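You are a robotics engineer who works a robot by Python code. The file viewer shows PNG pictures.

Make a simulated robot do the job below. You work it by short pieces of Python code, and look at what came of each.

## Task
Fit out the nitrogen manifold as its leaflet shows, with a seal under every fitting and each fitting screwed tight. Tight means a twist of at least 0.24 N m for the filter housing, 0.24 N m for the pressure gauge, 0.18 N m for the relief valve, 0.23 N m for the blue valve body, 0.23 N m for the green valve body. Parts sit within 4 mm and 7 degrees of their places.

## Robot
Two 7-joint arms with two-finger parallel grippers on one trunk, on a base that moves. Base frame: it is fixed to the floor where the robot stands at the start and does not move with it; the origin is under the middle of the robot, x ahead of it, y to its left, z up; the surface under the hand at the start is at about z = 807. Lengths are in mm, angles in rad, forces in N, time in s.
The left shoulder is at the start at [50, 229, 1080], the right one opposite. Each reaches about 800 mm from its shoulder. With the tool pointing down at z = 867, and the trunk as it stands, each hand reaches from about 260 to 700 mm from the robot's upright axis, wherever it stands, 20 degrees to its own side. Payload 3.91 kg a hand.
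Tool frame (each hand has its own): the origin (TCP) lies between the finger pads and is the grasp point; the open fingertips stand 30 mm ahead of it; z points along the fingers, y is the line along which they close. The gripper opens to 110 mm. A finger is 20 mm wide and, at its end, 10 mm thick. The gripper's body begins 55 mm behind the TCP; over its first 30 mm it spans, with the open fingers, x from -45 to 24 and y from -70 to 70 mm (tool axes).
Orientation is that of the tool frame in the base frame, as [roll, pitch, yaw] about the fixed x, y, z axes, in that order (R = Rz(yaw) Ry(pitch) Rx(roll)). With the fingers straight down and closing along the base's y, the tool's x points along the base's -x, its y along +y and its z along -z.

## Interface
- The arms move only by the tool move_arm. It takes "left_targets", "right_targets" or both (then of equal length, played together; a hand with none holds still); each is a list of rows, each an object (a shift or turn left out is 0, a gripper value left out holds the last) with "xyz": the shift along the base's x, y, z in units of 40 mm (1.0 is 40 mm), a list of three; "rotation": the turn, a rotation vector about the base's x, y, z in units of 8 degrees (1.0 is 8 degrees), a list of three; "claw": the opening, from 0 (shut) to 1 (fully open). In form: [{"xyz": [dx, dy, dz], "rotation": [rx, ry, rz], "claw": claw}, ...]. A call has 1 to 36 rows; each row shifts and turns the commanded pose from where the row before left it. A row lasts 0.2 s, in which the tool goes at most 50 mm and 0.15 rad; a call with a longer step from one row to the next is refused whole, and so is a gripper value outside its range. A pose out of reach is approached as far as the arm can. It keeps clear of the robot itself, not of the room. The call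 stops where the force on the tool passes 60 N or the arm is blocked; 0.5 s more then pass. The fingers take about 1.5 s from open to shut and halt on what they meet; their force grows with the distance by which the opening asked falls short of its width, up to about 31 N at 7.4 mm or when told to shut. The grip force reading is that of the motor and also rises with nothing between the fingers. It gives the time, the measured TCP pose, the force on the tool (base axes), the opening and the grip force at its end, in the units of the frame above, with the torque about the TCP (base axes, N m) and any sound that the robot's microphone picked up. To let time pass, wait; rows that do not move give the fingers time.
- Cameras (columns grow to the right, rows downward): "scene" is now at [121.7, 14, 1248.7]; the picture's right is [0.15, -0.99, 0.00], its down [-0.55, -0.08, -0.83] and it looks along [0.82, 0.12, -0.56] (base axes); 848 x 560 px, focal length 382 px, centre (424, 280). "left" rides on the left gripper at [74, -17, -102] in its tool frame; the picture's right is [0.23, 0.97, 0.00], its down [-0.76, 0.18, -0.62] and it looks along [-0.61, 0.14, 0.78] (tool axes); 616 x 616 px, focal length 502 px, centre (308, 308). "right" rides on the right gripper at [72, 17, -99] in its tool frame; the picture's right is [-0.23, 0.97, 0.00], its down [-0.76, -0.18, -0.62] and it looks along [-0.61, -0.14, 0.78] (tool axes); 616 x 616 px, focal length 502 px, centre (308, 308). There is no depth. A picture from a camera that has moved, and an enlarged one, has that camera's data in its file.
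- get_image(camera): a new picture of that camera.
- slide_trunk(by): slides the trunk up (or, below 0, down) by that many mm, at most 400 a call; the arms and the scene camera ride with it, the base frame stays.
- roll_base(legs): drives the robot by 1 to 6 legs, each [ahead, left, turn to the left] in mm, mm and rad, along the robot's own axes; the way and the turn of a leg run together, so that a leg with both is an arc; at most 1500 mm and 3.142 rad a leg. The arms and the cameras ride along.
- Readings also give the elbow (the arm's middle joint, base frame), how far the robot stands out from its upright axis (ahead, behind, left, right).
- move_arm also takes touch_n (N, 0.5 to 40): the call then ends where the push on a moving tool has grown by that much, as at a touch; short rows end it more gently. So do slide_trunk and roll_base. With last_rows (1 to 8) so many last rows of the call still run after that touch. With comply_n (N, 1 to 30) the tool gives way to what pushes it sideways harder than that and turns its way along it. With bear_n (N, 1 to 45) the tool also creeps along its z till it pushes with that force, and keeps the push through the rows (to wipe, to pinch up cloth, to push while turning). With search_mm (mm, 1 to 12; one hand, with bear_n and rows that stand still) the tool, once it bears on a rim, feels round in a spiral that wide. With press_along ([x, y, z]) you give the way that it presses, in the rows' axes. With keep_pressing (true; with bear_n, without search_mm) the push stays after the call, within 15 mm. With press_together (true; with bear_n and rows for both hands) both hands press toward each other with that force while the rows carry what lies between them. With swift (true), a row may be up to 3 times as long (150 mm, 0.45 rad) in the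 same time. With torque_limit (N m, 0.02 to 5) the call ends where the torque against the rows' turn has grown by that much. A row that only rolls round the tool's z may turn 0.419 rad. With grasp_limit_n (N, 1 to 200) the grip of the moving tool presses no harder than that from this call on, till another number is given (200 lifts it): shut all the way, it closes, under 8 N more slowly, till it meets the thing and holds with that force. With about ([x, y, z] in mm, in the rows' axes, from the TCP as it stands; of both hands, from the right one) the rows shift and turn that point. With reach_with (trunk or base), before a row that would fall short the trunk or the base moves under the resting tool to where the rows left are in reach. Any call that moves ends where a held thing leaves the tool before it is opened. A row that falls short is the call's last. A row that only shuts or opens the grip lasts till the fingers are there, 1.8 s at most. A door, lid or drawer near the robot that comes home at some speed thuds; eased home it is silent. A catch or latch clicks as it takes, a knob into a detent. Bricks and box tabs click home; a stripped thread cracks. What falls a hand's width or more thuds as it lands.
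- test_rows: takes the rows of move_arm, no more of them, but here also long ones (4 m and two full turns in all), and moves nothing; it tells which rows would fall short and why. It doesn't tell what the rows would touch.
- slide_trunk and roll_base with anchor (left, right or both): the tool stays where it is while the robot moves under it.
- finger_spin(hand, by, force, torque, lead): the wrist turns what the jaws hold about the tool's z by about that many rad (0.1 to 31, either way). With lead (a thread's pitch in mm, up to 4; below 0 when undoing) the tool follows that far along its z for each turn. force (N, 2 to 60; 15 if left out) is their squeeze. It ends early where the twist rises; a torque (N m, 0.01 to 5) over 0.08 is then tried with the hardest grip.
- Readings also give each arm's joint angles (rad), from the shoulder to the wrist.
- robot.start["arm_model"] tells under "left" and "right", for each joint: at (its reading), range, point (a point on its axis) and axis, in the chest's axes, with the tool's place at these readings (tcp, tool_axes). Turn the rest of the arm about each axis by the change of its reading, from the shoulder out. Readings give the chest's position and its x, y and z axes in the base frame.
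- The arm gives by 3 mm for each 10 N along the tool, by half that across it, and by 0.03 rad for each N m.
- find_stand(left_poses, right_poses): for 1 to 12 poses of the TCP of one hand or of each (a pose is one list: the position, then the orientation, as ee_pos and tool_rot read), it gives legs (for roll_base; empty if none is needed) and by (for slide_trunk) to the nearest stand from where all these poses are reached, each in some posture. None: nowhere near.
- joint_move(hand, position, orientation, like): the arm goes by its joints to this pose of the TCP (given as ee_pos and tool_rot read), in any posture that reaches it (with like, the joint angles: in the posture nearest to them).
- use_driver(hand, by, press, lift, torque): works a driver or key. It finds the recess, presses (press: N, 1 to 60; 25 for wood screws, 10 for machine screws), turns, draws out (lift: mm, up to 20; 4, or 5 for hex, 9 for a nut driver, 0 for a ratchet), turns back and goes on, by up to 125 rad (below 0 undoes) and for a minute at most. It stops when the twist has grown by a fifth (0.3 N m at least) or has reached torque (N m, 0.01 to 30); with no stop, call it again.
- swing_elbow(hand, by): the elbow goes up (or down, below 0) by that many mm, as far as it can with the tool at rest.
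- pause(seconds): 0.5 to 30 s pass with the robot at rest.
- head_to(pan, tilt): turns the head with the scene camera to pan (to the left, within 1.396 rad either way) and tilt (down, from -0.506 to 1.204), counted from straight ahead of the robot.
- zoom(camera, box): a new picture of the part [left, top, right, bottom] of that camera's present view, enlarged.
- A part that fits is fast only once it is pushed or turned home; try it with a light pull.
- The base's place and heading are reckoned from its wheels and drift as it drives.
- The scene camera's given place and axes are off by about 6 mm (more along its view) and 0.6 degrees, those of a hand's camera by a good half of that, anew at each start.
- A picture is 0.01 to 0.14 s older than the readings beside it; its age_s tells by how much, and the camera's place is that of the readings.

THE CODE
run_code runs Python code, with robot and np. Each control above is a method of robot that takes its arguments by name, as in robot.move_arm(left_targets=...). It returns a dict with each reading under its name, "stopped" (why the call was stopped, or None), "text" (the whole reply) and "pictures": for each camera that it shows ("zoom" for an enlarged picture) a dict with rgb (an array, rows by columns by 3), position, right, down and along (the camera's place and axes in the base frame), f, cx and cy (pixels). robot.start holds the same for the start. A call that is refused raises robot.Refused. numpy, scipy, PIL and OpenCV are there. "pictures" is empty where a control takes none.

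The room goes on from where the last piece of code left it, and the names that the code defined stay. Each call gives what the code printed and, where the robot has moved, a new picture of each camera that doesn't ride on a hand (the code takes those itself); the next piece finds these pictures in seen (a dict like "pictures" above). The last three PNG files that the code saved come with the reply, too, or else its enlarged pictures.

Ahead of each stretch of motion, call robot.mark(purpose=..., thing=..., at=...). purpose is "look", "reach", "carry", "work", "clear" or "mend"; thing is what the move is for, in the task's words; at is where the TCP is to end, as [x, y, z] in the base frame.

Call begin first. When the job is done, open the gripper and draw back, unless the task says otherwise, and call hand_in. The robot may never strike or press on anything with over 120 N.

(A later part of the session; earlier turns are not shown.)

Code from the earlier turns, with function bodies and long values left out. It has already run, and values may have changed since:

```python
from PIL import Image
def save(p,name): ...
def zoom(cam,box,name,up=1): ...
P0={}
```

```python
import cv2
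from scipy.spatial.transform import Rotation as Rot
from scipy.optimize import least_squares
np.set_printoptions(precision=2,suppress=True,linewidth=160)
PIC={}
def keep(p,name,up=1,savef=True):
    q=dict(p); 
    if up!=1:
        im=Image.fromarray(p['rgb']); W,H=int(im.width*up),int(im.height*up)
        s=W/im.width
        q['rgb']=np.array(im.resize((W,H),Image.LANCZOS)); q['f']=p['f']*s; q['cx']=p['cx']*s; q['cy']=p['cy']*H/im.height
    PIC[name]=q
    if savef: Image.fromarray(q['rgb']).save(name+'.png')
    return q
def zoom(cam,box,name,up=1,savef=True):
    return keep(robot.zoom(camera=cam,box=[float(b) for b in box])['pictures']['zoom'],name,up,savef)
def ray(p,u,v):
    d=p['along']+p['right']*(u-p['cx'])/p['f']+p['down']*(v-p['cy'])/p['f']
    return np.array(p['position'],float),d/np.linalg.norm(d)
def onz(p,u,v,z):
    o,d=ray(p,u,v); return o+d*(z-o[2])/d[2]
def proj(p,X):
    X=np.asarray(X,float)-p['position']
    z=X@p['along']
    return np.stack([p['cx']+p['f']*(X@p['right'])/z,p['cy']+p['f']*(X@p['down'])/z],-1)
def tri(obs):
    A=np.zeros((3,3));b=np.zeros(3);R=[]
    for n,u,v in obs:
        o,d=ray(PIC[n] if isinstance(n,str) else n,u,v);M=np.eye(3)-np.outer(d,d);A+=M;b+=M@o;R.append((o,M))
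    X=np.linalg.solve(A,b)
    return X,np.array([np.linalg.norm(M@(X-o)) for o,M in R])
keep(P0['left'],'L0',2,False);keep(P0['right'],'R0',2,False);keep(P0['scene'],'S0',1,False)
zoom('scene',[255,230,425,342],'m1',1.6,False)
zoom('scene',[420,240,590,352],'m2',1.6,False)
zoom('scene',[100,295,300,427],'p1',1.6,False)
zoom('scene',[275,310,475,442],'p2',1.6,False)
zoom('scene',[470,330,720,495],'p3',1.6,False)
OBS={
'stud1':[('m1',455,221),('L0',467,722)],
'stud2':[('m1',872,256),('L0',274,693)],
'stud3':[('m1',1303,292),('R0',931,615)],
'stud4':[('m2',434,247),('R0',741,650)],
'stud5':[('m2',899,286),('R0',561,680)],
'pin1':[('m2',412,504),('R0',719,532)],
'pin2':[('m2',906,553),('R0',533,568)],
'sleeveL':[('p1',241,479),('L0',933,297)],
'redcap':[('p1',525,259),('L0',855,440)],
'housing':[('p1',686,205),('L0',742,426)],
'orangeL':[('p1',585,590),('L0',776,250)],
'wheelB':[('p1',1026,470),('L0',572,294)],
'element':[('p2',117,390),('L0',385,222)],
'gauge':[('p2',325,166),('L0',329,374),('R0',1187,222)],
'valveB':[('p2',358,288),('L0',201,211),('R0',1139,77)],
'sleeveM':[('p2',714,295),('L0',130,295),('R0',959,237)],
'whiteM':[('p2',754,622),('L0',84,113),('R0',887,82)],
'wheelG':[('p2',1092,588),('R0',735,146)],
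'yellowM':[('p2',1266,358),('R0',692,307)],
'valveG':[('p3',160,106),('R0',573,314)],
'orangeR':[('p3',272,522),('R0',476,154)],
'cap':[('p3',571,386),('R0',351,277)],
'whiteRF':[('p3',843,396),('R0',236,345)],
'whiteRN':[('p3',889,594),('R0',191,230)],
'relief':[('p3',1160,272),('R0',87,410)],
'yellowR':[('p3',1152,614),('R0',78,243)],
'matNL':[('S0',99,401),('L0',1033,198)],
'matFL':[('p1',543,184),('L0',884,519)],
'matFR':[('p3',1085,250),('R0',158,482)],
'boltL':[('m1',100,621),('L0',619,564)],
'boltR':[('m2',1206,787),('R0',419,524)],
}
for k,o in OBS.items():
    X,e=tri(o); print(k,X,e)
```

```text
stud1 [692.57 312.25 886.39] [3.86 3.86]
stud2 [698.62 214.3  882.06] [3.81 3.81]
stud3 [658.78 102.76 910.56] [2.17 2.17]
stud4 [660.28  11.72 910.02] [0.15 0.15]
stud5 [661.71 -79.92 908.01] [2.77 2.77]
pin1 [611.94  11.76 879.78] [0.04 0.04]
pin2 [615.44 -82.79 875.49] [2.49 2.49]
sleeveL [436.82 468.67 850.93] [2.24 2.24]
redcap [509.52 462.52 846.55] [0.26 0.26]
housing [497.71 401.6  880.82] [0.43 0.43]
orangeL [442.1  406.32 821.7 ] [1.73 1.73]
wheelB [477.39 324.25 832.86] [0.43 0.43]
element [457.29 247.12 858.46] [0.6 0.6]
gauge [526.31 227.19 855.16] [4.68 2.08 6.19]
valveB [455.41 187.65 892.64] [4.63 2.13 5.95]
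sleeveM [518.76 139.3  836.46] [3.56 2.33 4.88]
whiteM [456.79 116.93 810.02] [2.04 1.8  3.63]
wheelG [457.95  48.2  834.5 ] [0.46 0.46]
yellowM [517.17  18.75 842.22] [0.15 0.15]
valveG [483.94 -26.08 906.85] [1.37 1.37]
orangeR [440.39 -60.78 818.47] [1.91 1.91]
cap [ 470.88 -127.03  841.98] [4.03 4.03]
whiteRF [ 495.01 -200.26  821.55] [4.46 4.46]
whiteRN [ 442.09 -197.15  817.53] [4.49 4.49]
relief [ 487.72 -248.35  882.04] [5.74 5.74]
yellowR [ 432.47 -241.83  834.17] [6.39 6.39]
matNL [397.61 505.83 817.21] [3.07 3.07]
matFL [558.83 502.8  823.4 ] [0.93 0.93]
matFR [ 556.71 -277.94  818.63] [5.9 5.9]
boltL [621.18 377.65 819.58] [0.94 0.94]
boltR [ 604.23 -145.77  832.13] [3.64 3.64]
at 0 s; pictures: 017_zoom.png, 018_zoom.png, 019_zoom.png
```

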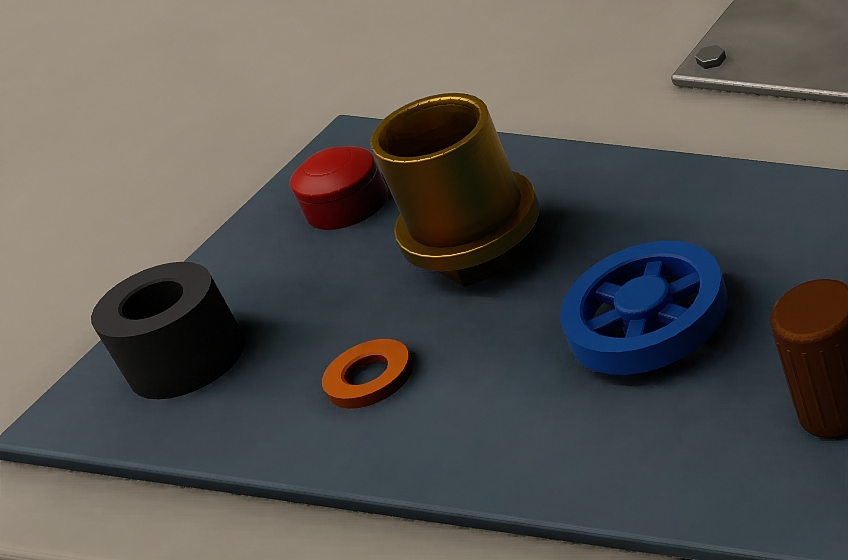

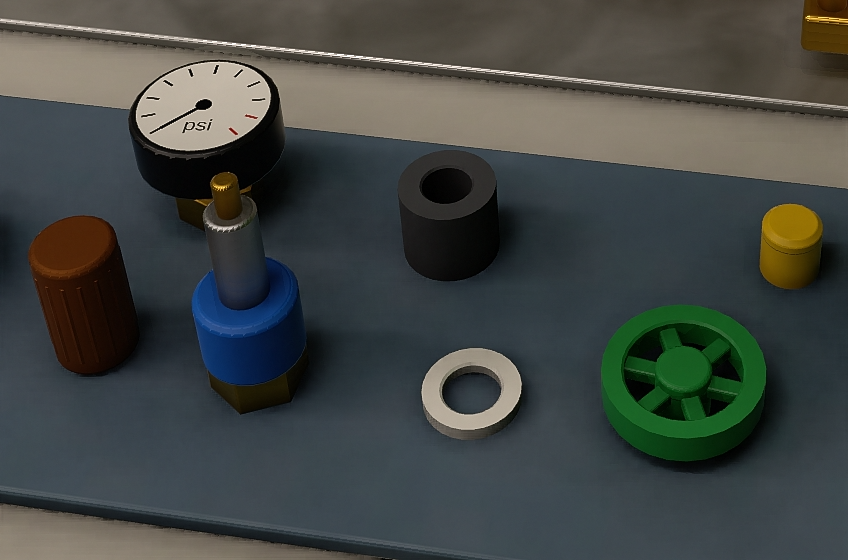

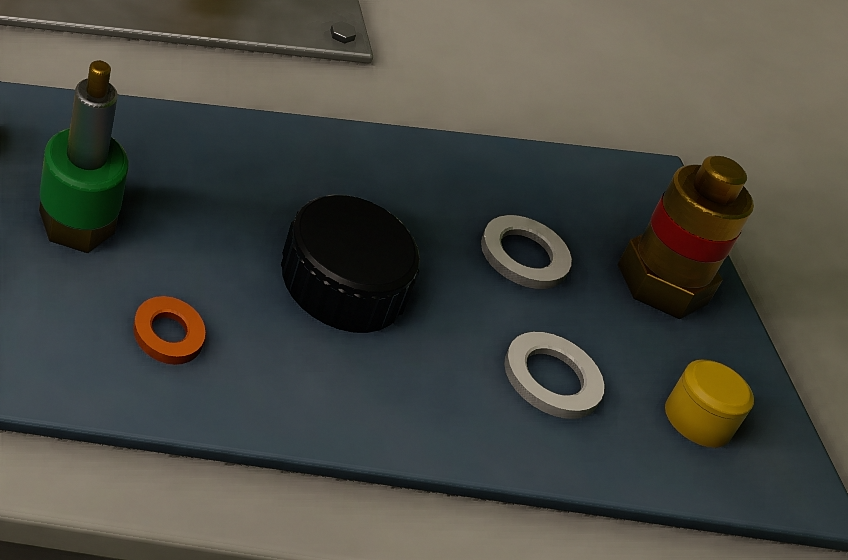

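```python
def adj(p,c):
    q=dict(p);R=Rot.from_rotvec(np.radians(c[3:6])).as_matrix()
    q['position']=p['position']+c[:3]
    for k in('right','down','along'): q[k]=R@p[k]
    return q
camof=lambda n:'L' if n[0]=='L' else 'R' if n[0]=='R' else 'S'
names=list(OBS)
X0=np.array([tri(OBS[k])[0] for k in names])
ix={k:i for i,k in enumerate(names)}
def res(x,verbose=False):
    C={'S':x[0:6],'L':x[6:12],'R':x[12:18]};X=x[18:].reshape(-1,3);r=[]
    for k in names:
        for n,u,v in OBS[k]:
            p=adj(PIC[n],C[camof(n)]);e=(proj(p,X[ix[k]])-[u,v])/p['f']*1000
            r+=list(e/1.0)
            if verbose and np.abs(e).max()>1: print(k,n,e)
    r+=list(C['S']/[5,5,5,.5,.5,.5])+list(C['L']/[2.5,2.5,2.5,.35,.35,.35])+list(C['R']/[2.5,2.5,2.5,.35,.35,.35])
    def same(ks,s=.3):
        z=X[[ix[k] for k in ks],2];return list((z-z.mean())/s)
    r+=same(['stud1','stud4','stud5'])+same(['stud2','stud3'])+same(['pin1','pin2'])+same(['sleeveL','sleeveM'])+same(['orangeL','orangeR'])+same(['whiteM','whiteRF','whiteRN'])+same(['valveB','valveG'])+same(['wheelB','wheelG'])+same(['yellowM','yellowR'])+same(['matNL','matFL','matFR'])+same(['boltL','boltR'])
    return np.array(r)
s=least_squares(res,np.r_[np.zeros(18),X0.ravel()],loss='soft_l1')
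print(s.x[:18].reshape(3,6),s.cost);res(s.x,True)
XB={k:s.x[18:].reshape(-1,3)[i] for k,i in ix.items()}
for k in names: print(k,XB[k])
```

```text
[[  3.52  -0.33 -16.48   0.02   0.2   -0.03]
 [ -0.44   0.23  -1.07   0.58   0.1   -0.21]
 [ -0.29  -0.15   4.44  -0.05  -0.17   0.16]] 22.149612476767256
stud1 m1 [-1.17  0.22]
stud3 m1 [-0.34  1.82]
valveB p2 [0.25 1.23]
whiteM L0 [ 1.05 -0.35]
cap p3 [-1.25  0.15]
cap R0 [-1.02  0.28]
yellowR p3 [-2.03  0.74]
yellowR R0 [-1.43  0.83]
matFL p1 [ 1.09 -0.35]
boltL m1 [ 0.1  -1.45]
stud1 [708.74 316.79 863.01]
stud2 [709.69 214.89 862.18]
stud3 [706.33 112.38 862.27]
stud4 [707.06  10.75 863.07]
stud5 [706.39 -90.6  863.06]
pin1 [646.08  10.86 836.78]
pin2 [646.19 -91.38 836.72]
sleeveL [447.23 483.9  820.81]
redcap [524.75 478.45 814.47]
housing [510.38 412.04 852.97]
orangeL [450.62 416.23 793.81]
wheelB [485.35 329.19 808.22]
element [462.05 248.39 838.1 ]
gauge [531.87 230.38 839.71]
valveB [458.39 189.5  878.67]
sleeveM [523.6  140.47 820.78]
whiteM [459.73 117.68 794.38]
wheelG [467.03  49.17 808.21]
yellowM [532.79  18.37 810.71]
valveG [497.47 -29.11 878.66]
orangeR [447.9  -64.38 793.79]
cap [ 481.51 -134.27  815.06]
whiteRF [ 506.96 -210.79  794.3 ]
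whiteRN [ 449.58 -205.55  794.3 ]
relief [ 499.61 -261.31  857.3 ]
yellowR [ 440.06 -252.24  810.76]
matNL [405.61 522.63 786.93]
matFL [579.61 523.58 786.95]
matFR [ 575.02 -294.89  786.93]
boltL [637.64 386.2  791.58]
boltR [ 632.55 -158.79  791.64]
at 0 s; pictures: none, as the robot has not moved
```

```python
p=zoom('scene',[0,380,420,560],'t1',1.6)
p=zoom('scene',[380,400,848,560],'t2',1.6)
S=PIC['S0']
for u,v,z in [(424,466,795),(100,418,795),(800,535,795),(203,520,0),(143,508,0)]:
    print(u,v,onz(S,u,v,z))
dn=[np.pi,0,np.pi]
print(robot.find_stand(left_poses=[[700,315,900]+dn,[700,11,960]+dn,[445,480,830]+dn,[480,-134,830]+dn,[700,315,1000]+dn],right_poses=[[700,112,960]+dn,[700,-90,960]+dn,[440,-250,830]+dn,[458,190,850]+dn]))
```

```text
424 466 [382.96  53.59 795.  ]
100 418 [384.15 507.51 795.  ]
800 535 [ 367.29 -354.91  795.  ]
203 520 [572.27 759.12   0.  ]
143 508 [576.04 964.76   0.  ]
{'stopped': None, 'text': 'legs: None\nby: None', 'legs': None, 'by': None, 'pictures': {}}
at 0 s; pictures: scene, t1.png, t2.png
```

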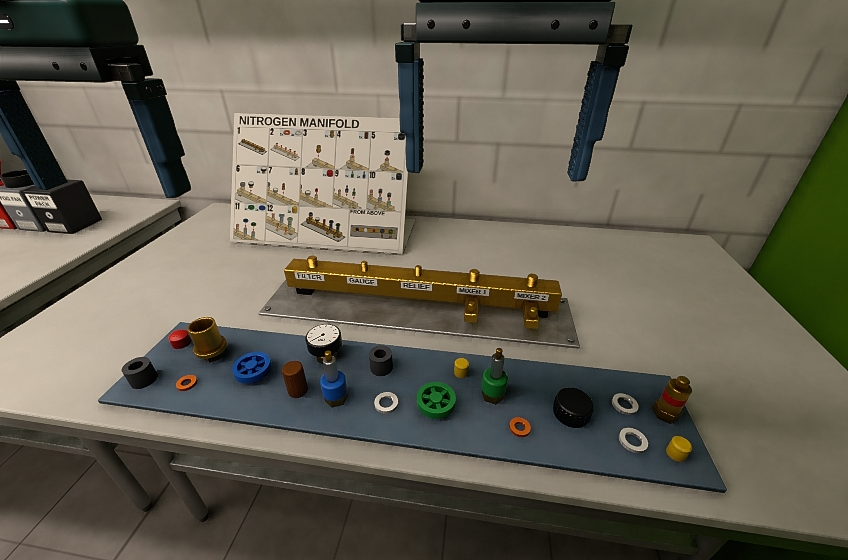

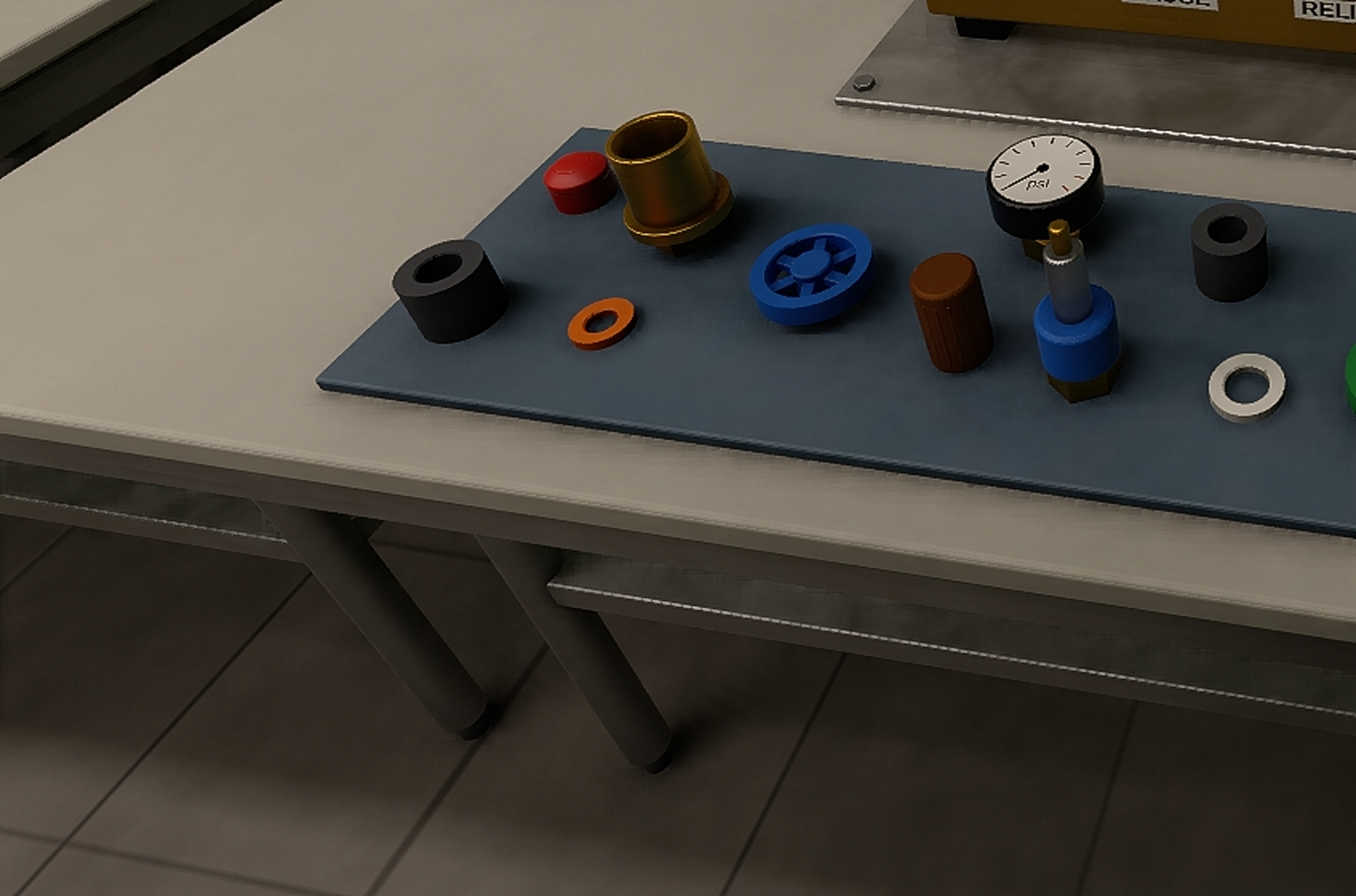

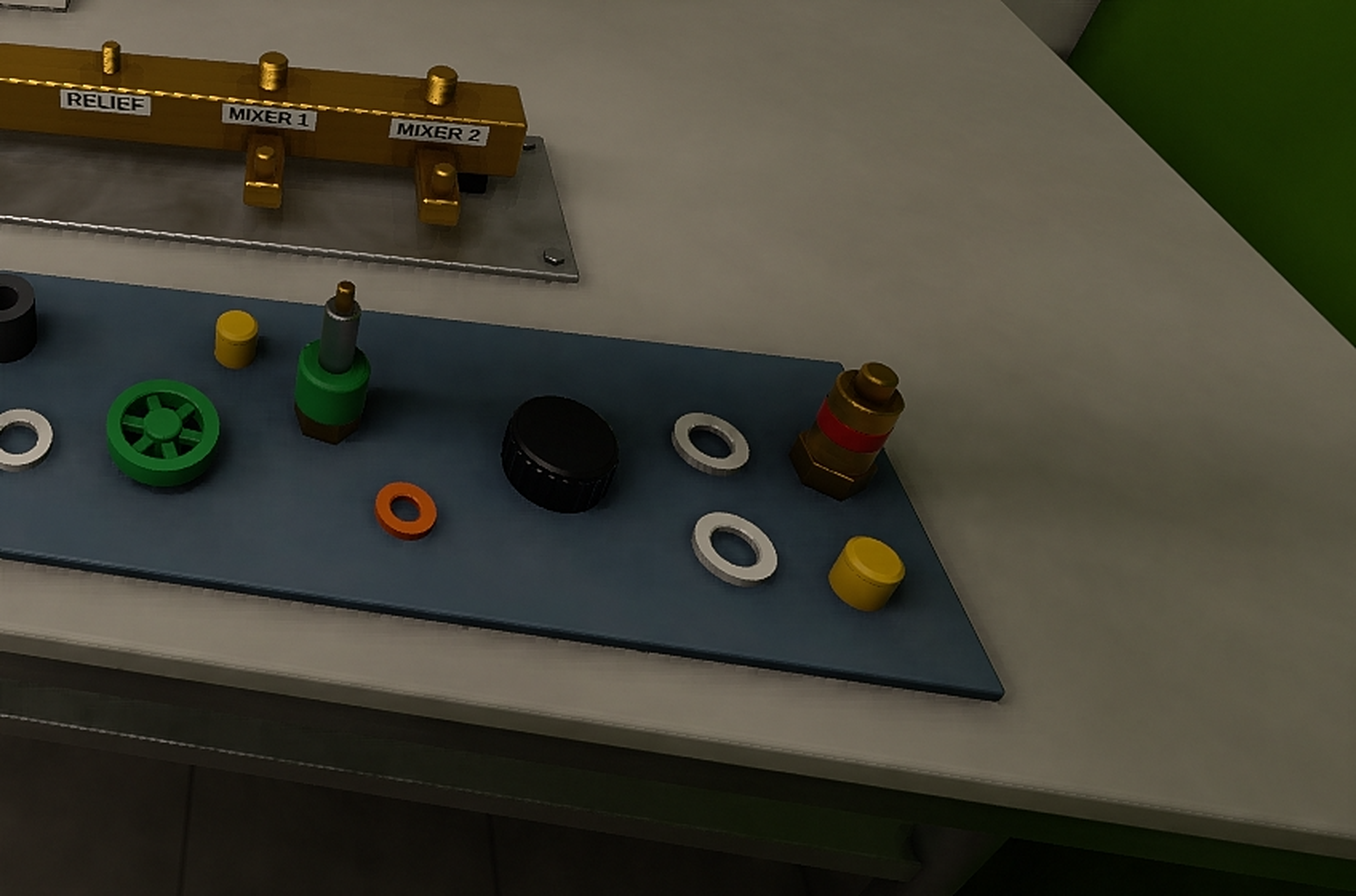

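```python
AM=robot.start['arm_model']
def fk(h,q,full=False):
    m=AM[h];R=np.eye(3);t=np.zeros(3);pts=[];axs=[]
    for i in range(7):
        a=np.array(m['axis'][i]);a=a/np.linalg.norm(a);p=np.array(m['point'][i])
        pts.append(R@p+t);axs.append(R@a)
        Ri=Rot.from_rotvec(a*(q[i]-m['at'][i])).as_matrix()
        t=R@(p-Ri@p)+t;R=R@Ri
    T=R@np.array(m['tcp'])+t;Rt=R@np.array(m['tool_axes']).T
    return (T,Rt,np.array(pts),np.array(axs)) if full else (T,Rt)
def Rdown(yaw): # yaw: turn about base z from the start orientation
    return Rot.from_rotvec([0,0,yaw]).as_matrix()@np.diag([-1.,1,-1])
def ik(h,P,Rt,q0,marg=0.05,it=80):
    q=np.array(q0,float);rg=np.array(AM[h]['range'])
    for _ in range(it):
        T,R,pts,axs=fk(h,q,True)
        e=np.r_[(P-T)/300,Rot.from_matrix(Rt@R.T).as_rotvec()]
        if np.linalg.norm(e)<1e-4:break
        J=np.vstack([np.cross(axs,T-pts).T/300,axs.T])
        dq=J.T@np.linalg.solve(J@J.T+1e-3*np.eye(6),e)
        for _ in range(2):
            bad=((q+dq<rg[:,0]+marg)&(dq<0))|((q+dq>rg[:,1]-marg)&(dq>0))
            if not bad.any():break
            J[:,bad]=0;dq=J.T@np.linalg.solve(J@J.T+1e-3*np.eye(6),e)
        dq*=min(1,0.3/max(1e-9,np.abs(dq).max()))
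        q=np.clip(q+dq,rg[:,0]+marg,rg[:,1]-marg)
    return q,np.linalg.norm(e)*300
for h in['left','right']:
    m=np.array(AM[h]['point']);print(np.linalg.norm(m[3]-m[1]),np.linalg.norm(m[5]-m[3]))
tl={'st1':[700,315,880],'st1hi':[700,315,980],'st2':[700,213,900],'st3':[700,112,950],'st4':[700,11,980],'slv':[445,480,830],'red':[520,475,830],'cap':[480,-134,830],'wh':[459,117,820]}
tr={'st3':[700,112,950],'st4':[700,11,980],'st5':[700,-90,980],'st5lo':[700,-90,880],'yel':[440,-250,830],'rel':[498,-260,850],'vB':[458,190,850],'whB':[483,328,830],'or':[447,-64,820],'slM':[522,140,830]}
for bx,by,cz in[(130,70,1081),(160,70,1081),(160,70,1150),(160,100,1120),(180,90,1120)]:
    print('stand',bx,by,cz)
    for h,T in(('left',tl),('right',tr)):
        out=[]
        for k,P in T.items():
            q,e=ik(h,np.array(P)-[bx,by,cz],Rdown(0),AM[h]['at'])
            out.append(f"{k}:{e:.0f}(el{q[3]:.2f},w{q[5]:.2f})")
        print(' ',h,' '.join(out))
for sub in [dict(left_poses=[[700,315,900]+dn,[700,11,960]+dn,[445,480,830]+dn],right_poses=[[700,112,960]+dn,[700,-90,960]+dn,[440,-250,830]+dn]),dict(left_poses=[[700,315,900]+dn,[445,480,830]+dn],right_poses=[[700,11,960]+dn,[700,-90,960]+dn,[440,-250,830]+dn]),dict(left_poses=[[700,315,900]+dn,[480,-134,830]+dn])]:
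    print(robot.find_stand(**sub)['text'])
```

```text
310.64688957077936 300.68411996645244
310.66137513376196 300.7271520830801
stand 130 70 1081
  left st1:159(el1.92,w-0.82) st1hi:175(el1.96,w-0.98) st2:243(el2.11,w-0.78) st3:281(el2.14,w-0.82) st4:357(el1.96,w-1.13) slv:0(el2.15,w-1.16) red:0(el1.90,w-1.03) cap:577(el1.66,w-1.50) wh:344(el1.66,w-1.33)
  right st3:0(el0.67,w1.66) st4:0(el1.00,w1.72) st5:0(el1.16,w1.75) st5lo:0(el1.21,w1.57) yel:202(el1.24,w1.37) rel:0(el2.11,w1.41) vB:0(el1.63,w1.43) whB:252(el1.76,w1.51) or:193(el1.24,w1.22) slM:0(el1.58,w1.44)
stand 160 70 1081
  left st1:145(el1.98,w-0.83) st1hi:102(el1.81,w-1.12) st2:222(el2.19,w-0.80) st3:285(el1.93,w-1.07) st4:341(el1.96,w-1.08) slv:0(el2.24,w-1.00) red:0(el2.01,w-1.10) cap:579(el1.66,w-1.53) wh:354(el1.66,w-1.36)
  right st3:0(el0.93,w1.65) st4:0(el1.20,w1.72) st5:0(el1.34,w1.75) st5lo:0(el1.39,w1.57) yel:225(el1.24,w1.46) rel:180(el1.24,w1.41) vB:0(el1.71,w1.38) whB:264(el1.88,w1.49) or:216(el1.24,w1.23) slM:0(el1.68,w1.39)
stand 160 70 1150
  left st1:185(el2.07,w-0.69) st1hi:128(el1.93,w-0.90) st2:289(el1.89,w-0.97) st3:319(el1.93,w-1.03) st4:371(el1.96,w-1.09) slv:0(el2.16,w-0.93) red:0(el1.93,w-0.85) cap:623(el1.66,w-1.54) wh:455(el1.66,w-1.39)
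  right st3:0(el0.96,w1.55) st4:0(el1.24,w1.61) st5:0(el1.38,w1.63) st5lo:0(el1.35,w1.45) yel:206(el1.24,w1.21) rel:0(el2.15,w1.24) vB:0(el1.66,w1.29) whB:326(el1.98,w1.47) or:196(el1.24,w1.11) slM:0(el1.61,w1.30)
stand 160 100 1120
  left st1:178(el2.07,w-0.74) st1hi:124(el1.91,w-1.01) st2:288(el1.90,w-1.00) st3:322(el1.94,w-1.05) st4:382(el1.96,w-1.14) slv:0(el2.26,w-1.02) red:0(el2.03,w-0.89) cap:626(el1.66,w-1.52) wh:457(el1.66,w-1.46)
  right st3:0(el1.06,w1.60) st4:0(el1.29,w1.67) st5:0(el1.39,w1.69) st5lo:0(el1.39,w1.51) yel:207(el1.24,w1.65) rel:0(el2.15,w1.32) vB:0(el1.79,w1.33) whB:108(el1.49,w1.19) or:214(el1.24,w1.20) slM:0(el1.74,w1.34)
stand 180 90 1120
  left st1:165(el2.10,w-0.75) st1hi:60(el1.76,w-1.13) st2:186(el2.13,w-0.81) st3:307(el1.95,w-1.06) st4:365(el1.96,w-1.09) slv:0(el2.30,w-0.89) red:0(el2.08,w-0.96) cap:620(el1.66,w-1.54) wh:397(el1.66,w-1.33)
  right st3:0(el1.15,w1.59) st4:0(el1.38,w1.66) st5:0(el1.49,w1.69) st5lo:0(el1.49,w1.51) yel:225(el1.24,w1.65) rel:183(el1.24,w1.51) vB:0(el1.81,w1.32) whB:174(el1.69,w1.43) or:226(el1.24,w1.19) slM:0(el1.78,w1.34)
legs: [[150.0, 75.0, 0.0]]
by: 100.0
legs: [[150.0, 150.0, 0.0]]
by: 0.0
legs: [[225.0, 0.0, 0.0]]
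by: 0.0
at 0 s; pictures: scene
```

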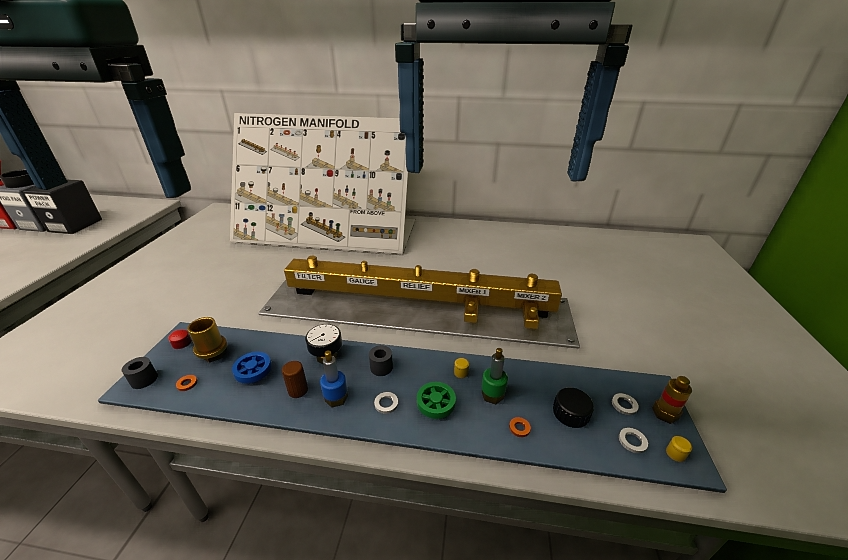

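```python
def best_ik(h,P,Rt,seeds,n=0,verbose=False):
    rg=np.array(AM[h]['range']);out=[]
    for s0 in seeds:
        q,e=ik(h,P,Rt,s0)
        if e<0.5: out.append(q)
    return out
# natural seeds: mirror
rng=np.random.default_rng(0)
def sols(h,P,Rt,n=25):
    rg=np.array(AM[h]['range'])
    return best_ik(h,P,Rt,[rng.uniform(rg[:,0],rg[:,1]) for _ in range(n)])
for h,P in(('left',[700,315,900]),('left',[459,117,820]),('left',[480,-134,830]),('right',[700,11,900]),('right',[440,-250,830])):
    print(h,P)
    Sx=sols(h,np.array(P)-[160,70,1100],Rdown(0),20)
    for q in sorted(Sx,key=lambda q:q[1]):
        print('  ',q,fk(h,q,True)[2][3].round())
```

```text
left [700, 315, 900]
   [ 1.95  0.62 -2.23  1.41 -1.18  1.22 -2.52] [298. 395.  86.]
   [ 1.29  0.68 -1.15  1.41 -1.83  1.77 -2.48] [294. 410. -63.]
   [ 1.33  0.69 -1.22  1.41 -1.79  1.73 -2.48] [294. 413. -54.]
   [ 1.44  0.72 -1.4   1.41  1.46 -1.64  0.68] [295. 418. -29.]
   [ 1.47  0.72 -1.44  1.41  1.48 -1.62  0.68] [295. 419. -23.]
left [459, 117, 820]
   [ 1.06  0.44 -1.41  2.17 -2.    1.76 -1.5 ] [ 303.  343. -139.]
   [ 1.07  0.44 -1.42  2.17  1.15 -1.76  1.65] [ 304.  344. -137.]
left [480, -134, 830]
right [700, 11, 900]
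   [ 1.19  0.16 -0.95  1.25  1.   -1.93  0.86] [ 341. -264. -104.]
right [440, -250, 830]
   [ 2.14  1.49 -2.5   2.39 -1.81  1.29 -2.22] [  91. -537.    7.]
   [ 2.11  1.49 -2.47  2.39 -1.81  1.3  -2.22] [  90. -537.    6.]
   [ 0.66  1.51 -0.98  2.39  1.3  -1.39  0.89] [  81. -537.  -21.]
   [ 0.73  1.51 -1.05  2.39  1.3  -1.39  0.9 ] [  81. -537.  -20.]
at 0 s; pictures: none, as the robot has not moved
```

```python
import time
# vectorised closed-form-ish IK over the swivel: sample joint 3, solve the rest
def rotm(a,t):
    a=np.array(a)/np.linalg.norm(a);K=np.array([[0,-a[2],a[1]],[a[2],0,-a[0]],[-a[1],a[0],0]])
    t=np.asarray(t)[...,None,None];return np.eye(3)+np.sin(t)*K+(1-np.cos(t))*(K@K)
Z={}
for h in('left','right'):
    T,R,pts,axs=fk(h,np.zeros(7),True);Z[h]=(T,R,pts,axs);print(h,T,R.round(2).tolist(),pts.round(1).tolist(),axs.round(2).tolist())
for sub in [dict(left_poses=[[700,315,900]+dn,[700,315,980]+dn,[700,11,980]+dn,[445,480,830]+dn,[480,-134,830]+dn],right_poses=[[700,112,960]+dn,[700,-90,980]+dn,[440,-250,830]+dn,[447,-64,830]+dn]),
            dict(left_poses=[[700,315,900]+dn,[700,315,980]+dn,[700,11,980]+dn,[445,480,830]+dn],right_poses=[[700,112,960]+dn,[700,-90,980]+dn,[440,-250,830]+dn,[447,-64,830]+dn,[522,140,830]+dn])]:
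    print(robot.find_stand(**sub)['text'])
```

```text
left [  49.93  229.05 -800.02] [[-1.0, 0.0, -0.0], [0.0, 1.0, 0.0], [0.0, 0.0, -1.0]] [[50.0, 164.6, 0.0], [50.0, 229.0, 0.0], [50.0, 229.0, -93.0], [70.0, 229.0, -310.0], [49.9, 229.0, -406.0], [49.9, 229.0, -610.0], [49.9, 229.0, -665.0]] [[0.0, -1.0, 0.0], [1.0, 0.0, -0.0], [0.0, -0.0, 1.0], [0.0, -1.0, -0.0], [-0.0, -0.0, 1.0], [0.0, -1.0, -0.0], [0.0, -0.0, 1.0]]
right [  50.07 -229.   -800.08] [[-1.0, 0.0, 0.0], [0.0, 1.0, -0.0], [-0.0, -0.0, -1.0]] [[50.0, -164.6, 0.0], [50.0, -229.0, 0.0], [50.0, -229.0, -93.0], [70.0, -228.9, -310.0], [50.0, -229.0, -406.1], [50.0, -229.0, -610.1], [50.1, -229.0, -665.1]] [[0.0, -1.0, 0.0], [-1.0, 0.0, 0.0], [-0.0, -0.0, -1.0], [-0.0, -1.0, -0.0], [-0.0, -0.0, -1.0], [-0.0, -1.0, 0.0], [0.0, -0.0, -1.0]]
legs: None
by: None
legs: [[150.0, 75.0, 0.0]]
by: 100.0
at 0 s; pictures: scene
```

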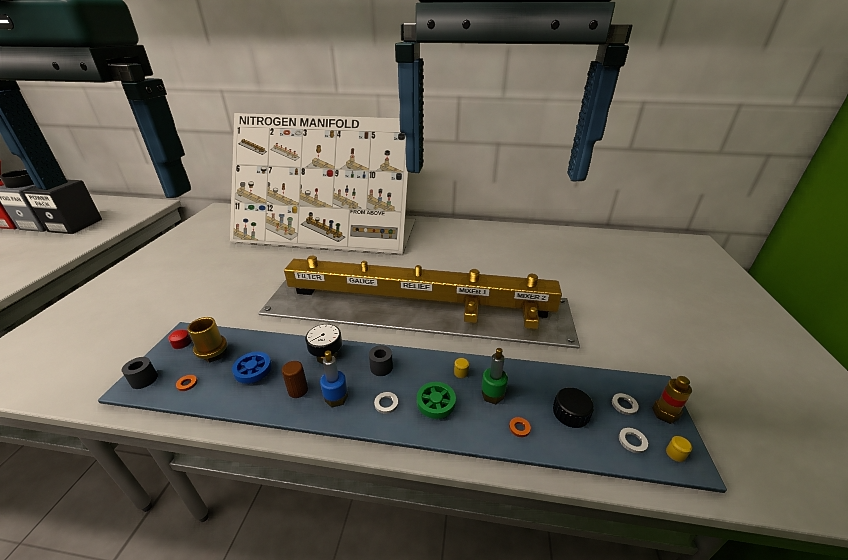

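```python
RG=np.array(AM['left']['range'])
def wrap(a): return (a+np.pi)%(2*np.pi)-np.pi
def allik(h,P,Rt,n=103):
    sg=1 if h=='left' else -1
    Sh=np.array([50,229*sg,0.]);W=np.array(P,float)-190*Rt[:,2]-Sh
    a=np.array([20,0,-310.]);b=np.array([-20,0,-300.])
    d2=W@W;c=(d2-a@a-b@b)/2/np.linalg.norm(a)/np.linalg.norm(b)
    if abs(c)>1:return np.zeros((0,7))
    q4=np.arccos(c)+np.arctan2(20,310)+np.arctan2(20,300)
    v0=a+rotm([0,-1,0],q4)@b
    q3=np.linspace(-2.56,2.56,n);out=[]
    v=rotm([0,0,sg],q3)@v0
    r=np.hypot(v[:,1],v[:,2]);ph=np.arctan2(v[:,2],v[:,1]);ok=np.abs(W[1])<=r
    q3=q3[ok];v=v[ok];r=r[ok];ph=ph[ok]
    for s2 in(1,-1):
        q2=wrap((s2*np.arccos(W[1]/r)-ph)*sg)
        u=np.einsum('nij,nj->ni',rotm([sg,0,0],q2),v)
        q1=np.arctan2(W[2],W[0])-np.arctan2(u[:,2],u[:,0]);q1=wrap(q1-0.9)+0.9
        Ra=rotm([0,-1,0],q1)@rotm([sg,0,0],q2)@rotm([0,0,sg],q3)@rotm([0,-1,0],q4)
        M=np.swapaxes(Ra,1,2)@Rt@np.diag([-1.,1,-1])
        for s6 in(1,-1):
            be=s6*np.arccos(np.clip(M[:,2,2],-1,1))
            al=np.arctan2(s6*M[:,1,2],s6*M[:,0,2]);ga=np.arctan2(s6*M[:,2,1],-s6*M[:,2,0])
            out.append(np.stack([q1,q2,q3,np.full_like(q1,q4),al*sg,-be,ga*sg],1))
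    Q=np.vstack(out);return Q[((Q>RG[:,0])&(Q<RG[:,1])).all(1)]
def marg(Q): return np.minimum(Q-RG[:,0],RG[:,1]-Q)[:,:6].min(1)
for h in('left','right'):
    Q=allik(h,[500,100*(1 if h=='left' else -1),-200],Rdown(0));print(len(Q),fk(h,Q[3])[0],fk(h,Q[3])[1].round(2).tolist())
tl={'st1':[700,315,880],'st1hi':[700,315,990],'st2':[700,213,900],'st3':[700,112,950],'st4':[700,11,990],'slv':[445,480,830],'red':[520,475,830],'cap':[480,-134,830],'caphi':[480,-134,930],'wh':[459,117,820]}
tr={'st3':[700,112,970],'st4':[700,11,990],'st5':[700,-90,990],'st5lo':[700,-90,880],'yel':[440,-250,830],'rel':[498,-260,850],'vB':[458,190,850],'or':[447,-64,820],'slM':[522,140,830],'whG':[467,49,830]}
for bx,by,cz in[(150,75,1081),(150,75,1181),(180,40,1081),(180,40,1150),(180,0,1081),(200,0,1081),(200,20,1040),(170,100,1120)]:
    print('stand',bx,by,cz)
    for h,T in(('left',tl),('right',tr)):
        out=[]
        for k,P in T.items():
            Q=allik(h,np.array(P)-[bx,by,cz],Rdown(0))
            out.append(f"{k}:{marg(Q).max():.2f}" if len(Q) else f"{k}:--")
        print(' ',h,' '.join(out))
```

```text
68 [ 500.02  100.02 -200.05] [[-1.0, -0.0, -0.0], [-0.0, 1.0, 0.0], [0.0, 0.0, -1.0]]
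68 [ 500.    -99.92 -199.95] [[-1.0, 0.0, -0.0], [0.0, 1.0, 0.0], [0.0, 0.0, -1.0]]
stand 150 75 1081
  left st1:0.62 st1hi:0.51 st2:0.61 st3:0.55 st4:0.22 slv:0.30 red:0.53 cap:0.01 caphi:0.01 wh:0.37
  right st3:0.34 st4:0.55 st5:0.52 st5lo:0.64 yel:0.14 rel:0.34 vB:0.31 or:0.16 slM:0.48 whG:0.42
stand 150 75 1181
  left st1:0.73 st1hi:0.61 st2:0.71 st3:0.58 st4:0.25 slv:0.43 red:0.65 cap:-- caphi:0.01 wh:0.51
  right st3:0.35 st4:0.63 st5:0.62 st5lo:0.72 yel:0.28 rel:0.44 vB:0.32 or:0.32 slM:0.47 whG:0.55
stand 180 40 1081
  left st1:0.61 st1hi:0.50 st2:0.62 st3:0.61 st4:0.42 slv:0.29 red:0.50 cap:0.12 caphi:0.12 wh:0.21
  right st3:0.29 st4:0.56 st5:0.56 st5lo:0.66 yel:0.00 rel:0.19 vB:0.19 or:0.12 slM:0.37 whG:0.43
stand 180 40 1150
  left st1:0.71 st1hi:0.57 st2:0.68 st3:0.66 st4:0.45 slv:0.37 red:0.58 cap:0.13 caphi:0.12 wh:0.30
  right st3:0.31 st4:0.60 st5:0.61 st5lo:0.71 yel:0.10 rel:0.26 vB:0.20 or:0.22 slM:0.37 whG:0.50
stand 180 0 1081
  left st1:0.61 st1hi:0.47 st2:0.61 st3:0.60 st4:0.53 slv:0.40 red:0.60 cap:0.25 caphi:0.25 wh:0.14
  right st3:0.13 st4:0.47 st5:0.56 st5lo:0.66 yel:-- rel:0.17 vB:0.06 or:0.20 slM:0.24 whG:0.50
stand 200 0 1081
  left st1:0.61 st1hi:0.47 st2:0.61 st3:0.61 st4:0.55 slv:0.36 red:0.54 cap:0.24 caphi:0.24 wh:0.07
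  right st3:0.19 st4:0.50 st5:0.57 st5lo:0.66 yel:-- rel:0.09 vB:0.04 or:0.14 slM:0.24 whG:0.49
stand 200 20 1040
  left st1:0.56 st1hi:0.43 st2:0.58 st3:0.56 st4:0.48 slv:0.28 red:0.47 cap:0.17 caphi:0.18 wh:0.08
  right st3:0.24 st4:0.52 st5:0.52 st5lo:0.62 yel:-- rel:0.09 vB:0.10 or:0.07 slM:0.30 whG:0.41
stand 170 100 1120
  left st1:0.66 st1hi:0.56 st2:0.66 st3:0.55 st4:0.21 slv:0.22 red:0.45 cap:-- caphi:-- wh:0.41
  right st3:0.48 st4:0.60 st5:0.56 st5lo:0.66 yel:0.16 rel:0.33 vB:0.39 or:0.12 slM:0.56 whG:0.34
at 0 s; pictures: none, as the robot has not moved
```

```python
robot.mark(purpose='look',thing='room between base and table, and the parts',at=robot.start['right_ee_pos'])
r=robot.head_to(pan=0.1,tilt=0.98);print(r['text'])
keep(robot.get_image(camera='scene')['pictures']['scene'],'S1',1,False)
best=[]
tl2={k:v for k,v in tl.items()};tr2={k:v for k,v in tr.items() if k!='vB'}
for bx in(140,155,170):
  for by in(0,15,30,45):
    for cz in(1120,1160,1200):
        ms={}
        for h,T in(('left',tl2),('right',tr2)):
            for k,P in T.items():
                Q=allik(h,np.array(P)-[bx,by,cz],Rdown(0));ms[h[0]+k]=marg(Q).max() if len(Q) else -1
        w=sorted(ms.items(),key=lambda t:t[1])[:4];best.append((w[0][1],bx,by,cz,[(k,round(v,2)) for k,v in w]))
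for b in sorted(best,reverse=True)[:10]:print(b)
```

```text
t: 1.3
left_ee_pos: [392.6, 322.5, 1150.7]
left_tool_rot: [-3.141, 0.001, 3.14]
left_wrist_force: [0.6, -0.2, 0.0]
left_torque: [0.02, 0.0, -0.02]
left_opening: 109.9
left_gripper_force: 0.0
left_joint angles: [-0.264, 2.334, 0.607, 1.66, 2.327, -1.696, 0.478]
left_elbow: [122.8, 445.3, 1288.5]
right_ee_pos: [416.0, 5.7, 1175.8]
right_tool_rot: [-3.141, 0.0, 3.14]
right_wrist_force: [0.2, -0.4, 0.6]
right_torque: [0.0, 0.01, -0.01]
right_opening: 109.7
right_gripper_force: 0.0
right_joint angles: [2.059, 0.113, -1.3, 1.236, -1.178, 2.011, -1.864]
right_elbow: [323.7, -246.7, 1232.6]
trunk travel left (down, up): [-300.0, 203.0]
robot x, y, heading: [0.8, -2.6, -0.002]
stands out: [461.0, 295.0, 519.0, 313.0]
chest position: [-0.3, 0.0, 1081.0]
chest axes: [[1.0, 0.0, 0.0], [0.0, 1.0, 0.0], [0.0, 0.0, 1.0]]
head pan, tilt: [0.101, 0.979]
(np.float64(0.17854123995322319), 170, 15, 1200, [('rst3', np.float64(0.18)), ('lcaphi', np.float64(0.21)), ('lcap', np.float64(0.21)), ('ryel', np.float64(0.22))])
(np.float64(0.16201487304730483), 155, 30, 1160, [('lcaphi', np.float64(0.16)), ('lcap', np.float64(0.16)), ('ryel', np.float64(0.19)), ('rst3', np.float64(0.2))])
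(np.float64(0.16063085873590405), 170, 30, 1200, [('lcaphi', np.float64(0.16)), ('lcap', np.float64(0.16)), ('ryel', np.float64(0.22)), ('rst3', np.float64(0.24))])
(np.float64(0.1579747657041422), 155, 30, 1200, [('lcap', np.float64(0.16)), ('lcaphi', np.float64(0.16)), ('rst3', np.float64(0.19)), ('ryel', np.float64(0.27))])
(np.float64(0.13943798536624685), 170, 30, 1160, [('ryel', np.float64(0.14)), ('lcaphi', np.float64(0.16)), ('lcap', np.float64(0.16)), ('rst3', np.float64(0.25))])
(np.float64(0.13047865856582508), 170, 15, 1160, [('ryel', np.float64(0.13)), ('rst3', np.float64(0.18)), ('lcaphi', np.float64(0.21)), ('lcap', np.float64(0.21))])
(np.float64(0.1288665964958003), 140, 30, 1160, [('rst3', np.float64(0.13)), ('lcap', np.float64(0.16)), ('lcaphi', np.float64(0.16)), ('ryel', np.float64(0.23))])
(np.float64(0.12668275010878244), 155, 15, 1160, [('rst3', np.float64(0.13)), ('ryel', np.float64(0.18)), ('lcaphi', np.float64(0.21)), ('lcap', np.float64(0.21))])
(np.float64(0.12030795891359913), 155, 30, 1120, [('ryel', np.float64(0.12)), ('lcaphi', np.float64(0.16)), ('lcap', np.float64(0.16)), ('rst3', np.float64(0.19))])
(np.float64(0.11985557831723176), 140, 30, 1200, [('rst3', np.float64(0.12)), ('lcap', np.float64(0.15)), ('lcaphi', np.float64(0.16)), ('ryel', np.float64(0.31))])
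at 1 s; pictures: scene
```

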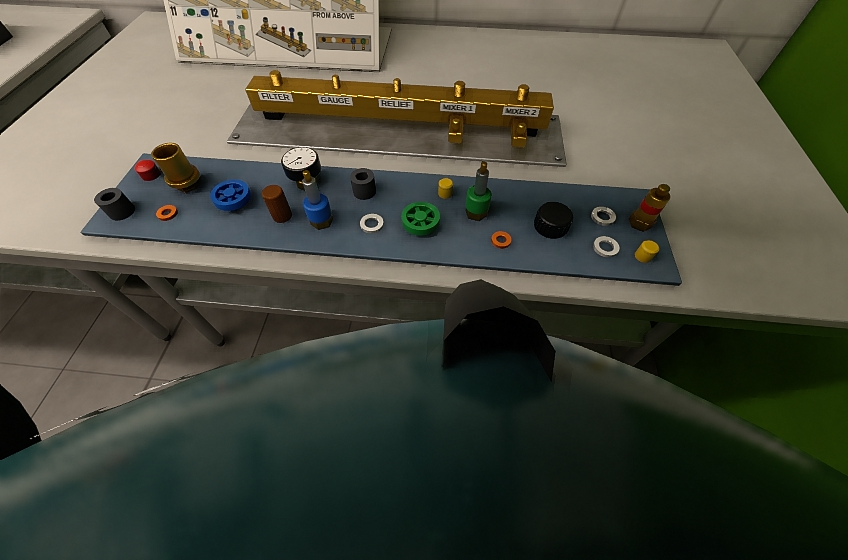

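```python
print({k:v for k,v in PIC['S1'].items() if k!='rgb'})
print(ray(PIC['S1'],460,322),ray(PIC['S1'],480,282),ray(PIC['S0'],470,559))
```

```text
{'position': array([ 103. ,    7.4, 1215.6]), 'right': array([ 0.1 , -0.99,  0.  ]), 'down': array([-0.83, -0.08, -0.56]), 'along': array([ 0.55,  0.06, -0.83]), 'f': 382.5, 'cx': 424.0, 'cy': 280.0, 'age_s': 0.019}
(array([ 103. ,    7.4, 1215.6]), array([ 0.47, -0.05, -0.88])) (array([ 103. ,    7.4, 1215.6]), array([ 0.56, -0.09, -0.82])) (array([ 121.7,   14. , 1248.7]), array([ 0.35, -0.04, -0.94]))
at 1 s; pictures: none, as the robot has not moved
```

```python
robot.mark(purpose='reach',thing='nitrogen manifold and its seals',at=[571,36,1256])
r=robot.slide_trunk(by=80);print(r['stopped'],r['chest position'])
r=robot.roll_base(legs=[[155,30,0]]);print(r['text'])
r=robot.head_to(pan=0.1,tilt=0.68)
LAST=r
for c,n in(('left','L1'),('right','R1')):
    keep(robot.get_image(camera=c)['pictures'][c],n,1)
keep(robot.get_image(camera='scene')['pictures']['scene'],'S2',1,False)
for n in('L1','R1','S2'):print({k:v for k,v in PIC[n].items() if k!='rgb'})
```

```text
None [0.5, 0.6, 1160.2]
t: 4.7
left_ee_pos: [549.1, 349.9, 1231.6]
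left_tool_rot: [3.141, 0.0, 3.137]
left_wrist_force: [-0.6, -0.5, 0.0]
left_torque: [-0.02, 0.0, -0.01]
left_opening: 109.9
left_gripper_force: 0.0
left_joint angles: [-0.265, 2.334, 0.609, 1.658, 2.325, -1.696, 0.478]
left_elbow: [280.9, 476.5, 1367.1]
right_ee_pos: [569.8, 34.3, 1254.5]
right_tool_rot: [3.141, 0.0, 3.136]
right_wrist_force: [0.4, 0.2, 0.3]
right_torque: [0.05, -0.01, 0.0]
right_opening: 109.7
right_gripper_force: 0.2
right_joint angles: [2.059, 0.115, -1.3, 1.237, -1.178, 2.009, -1.862]
right_elbow: [474.9, -218.4, 1309.9]
trunk travel left (down, up): [-380.0, 123.0]
robot x, y, heading: [156.4, 26.8, -0.005]
stands out: [461.0, 295.0, 519.0, 314.0]
chest position: [154.4, 29.7, 1160.1]
chest axes: [[1.0, -0.0046, 0.0003], [0.0046, 1.0, 0.0001], [-0.0003, -0.0001, 1.0]]
head pan, tilt: [0.101, 0.981]
{'position': array([ 474.9,  333.7, 1333. ]), 'right': array([-0.22,  0.97,  0.  ]), 'down': array([0.76, 0.17, 0.62]), 'along': array([ 0.61,  0.14, -0.78]), 'f': 501.8, 'cx': 308.0, 'cy': 308.0, 'age_s': 0.04}
{'position': array([ 499.2,   52. , 1352.6]), 'right': array([ 0.23,  0.97, -0.  ]), 'down': array([ 0.76, -0.18,  0.62]), 'along': array([ 0.61, -0.15, -0.78]), 'f': 501.8, 'cx': 308.0, 'cy': 308.0, 'age_s': 0.025}
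{'position': array([ 273.7,   38.3, 1320.2]), 'right': array([ 0.1, -1. ,  0. ]), 'down': array([-0.63, -0.06, -0.78]), 'along': array([ 0.77,  0.07, -0.63]), 'f': 382.5, 'cx': 424.0, 'cy': 280.0, 'age_s': 0.037}
at 6 s; pictures: scene, L1.png, R1.png
```

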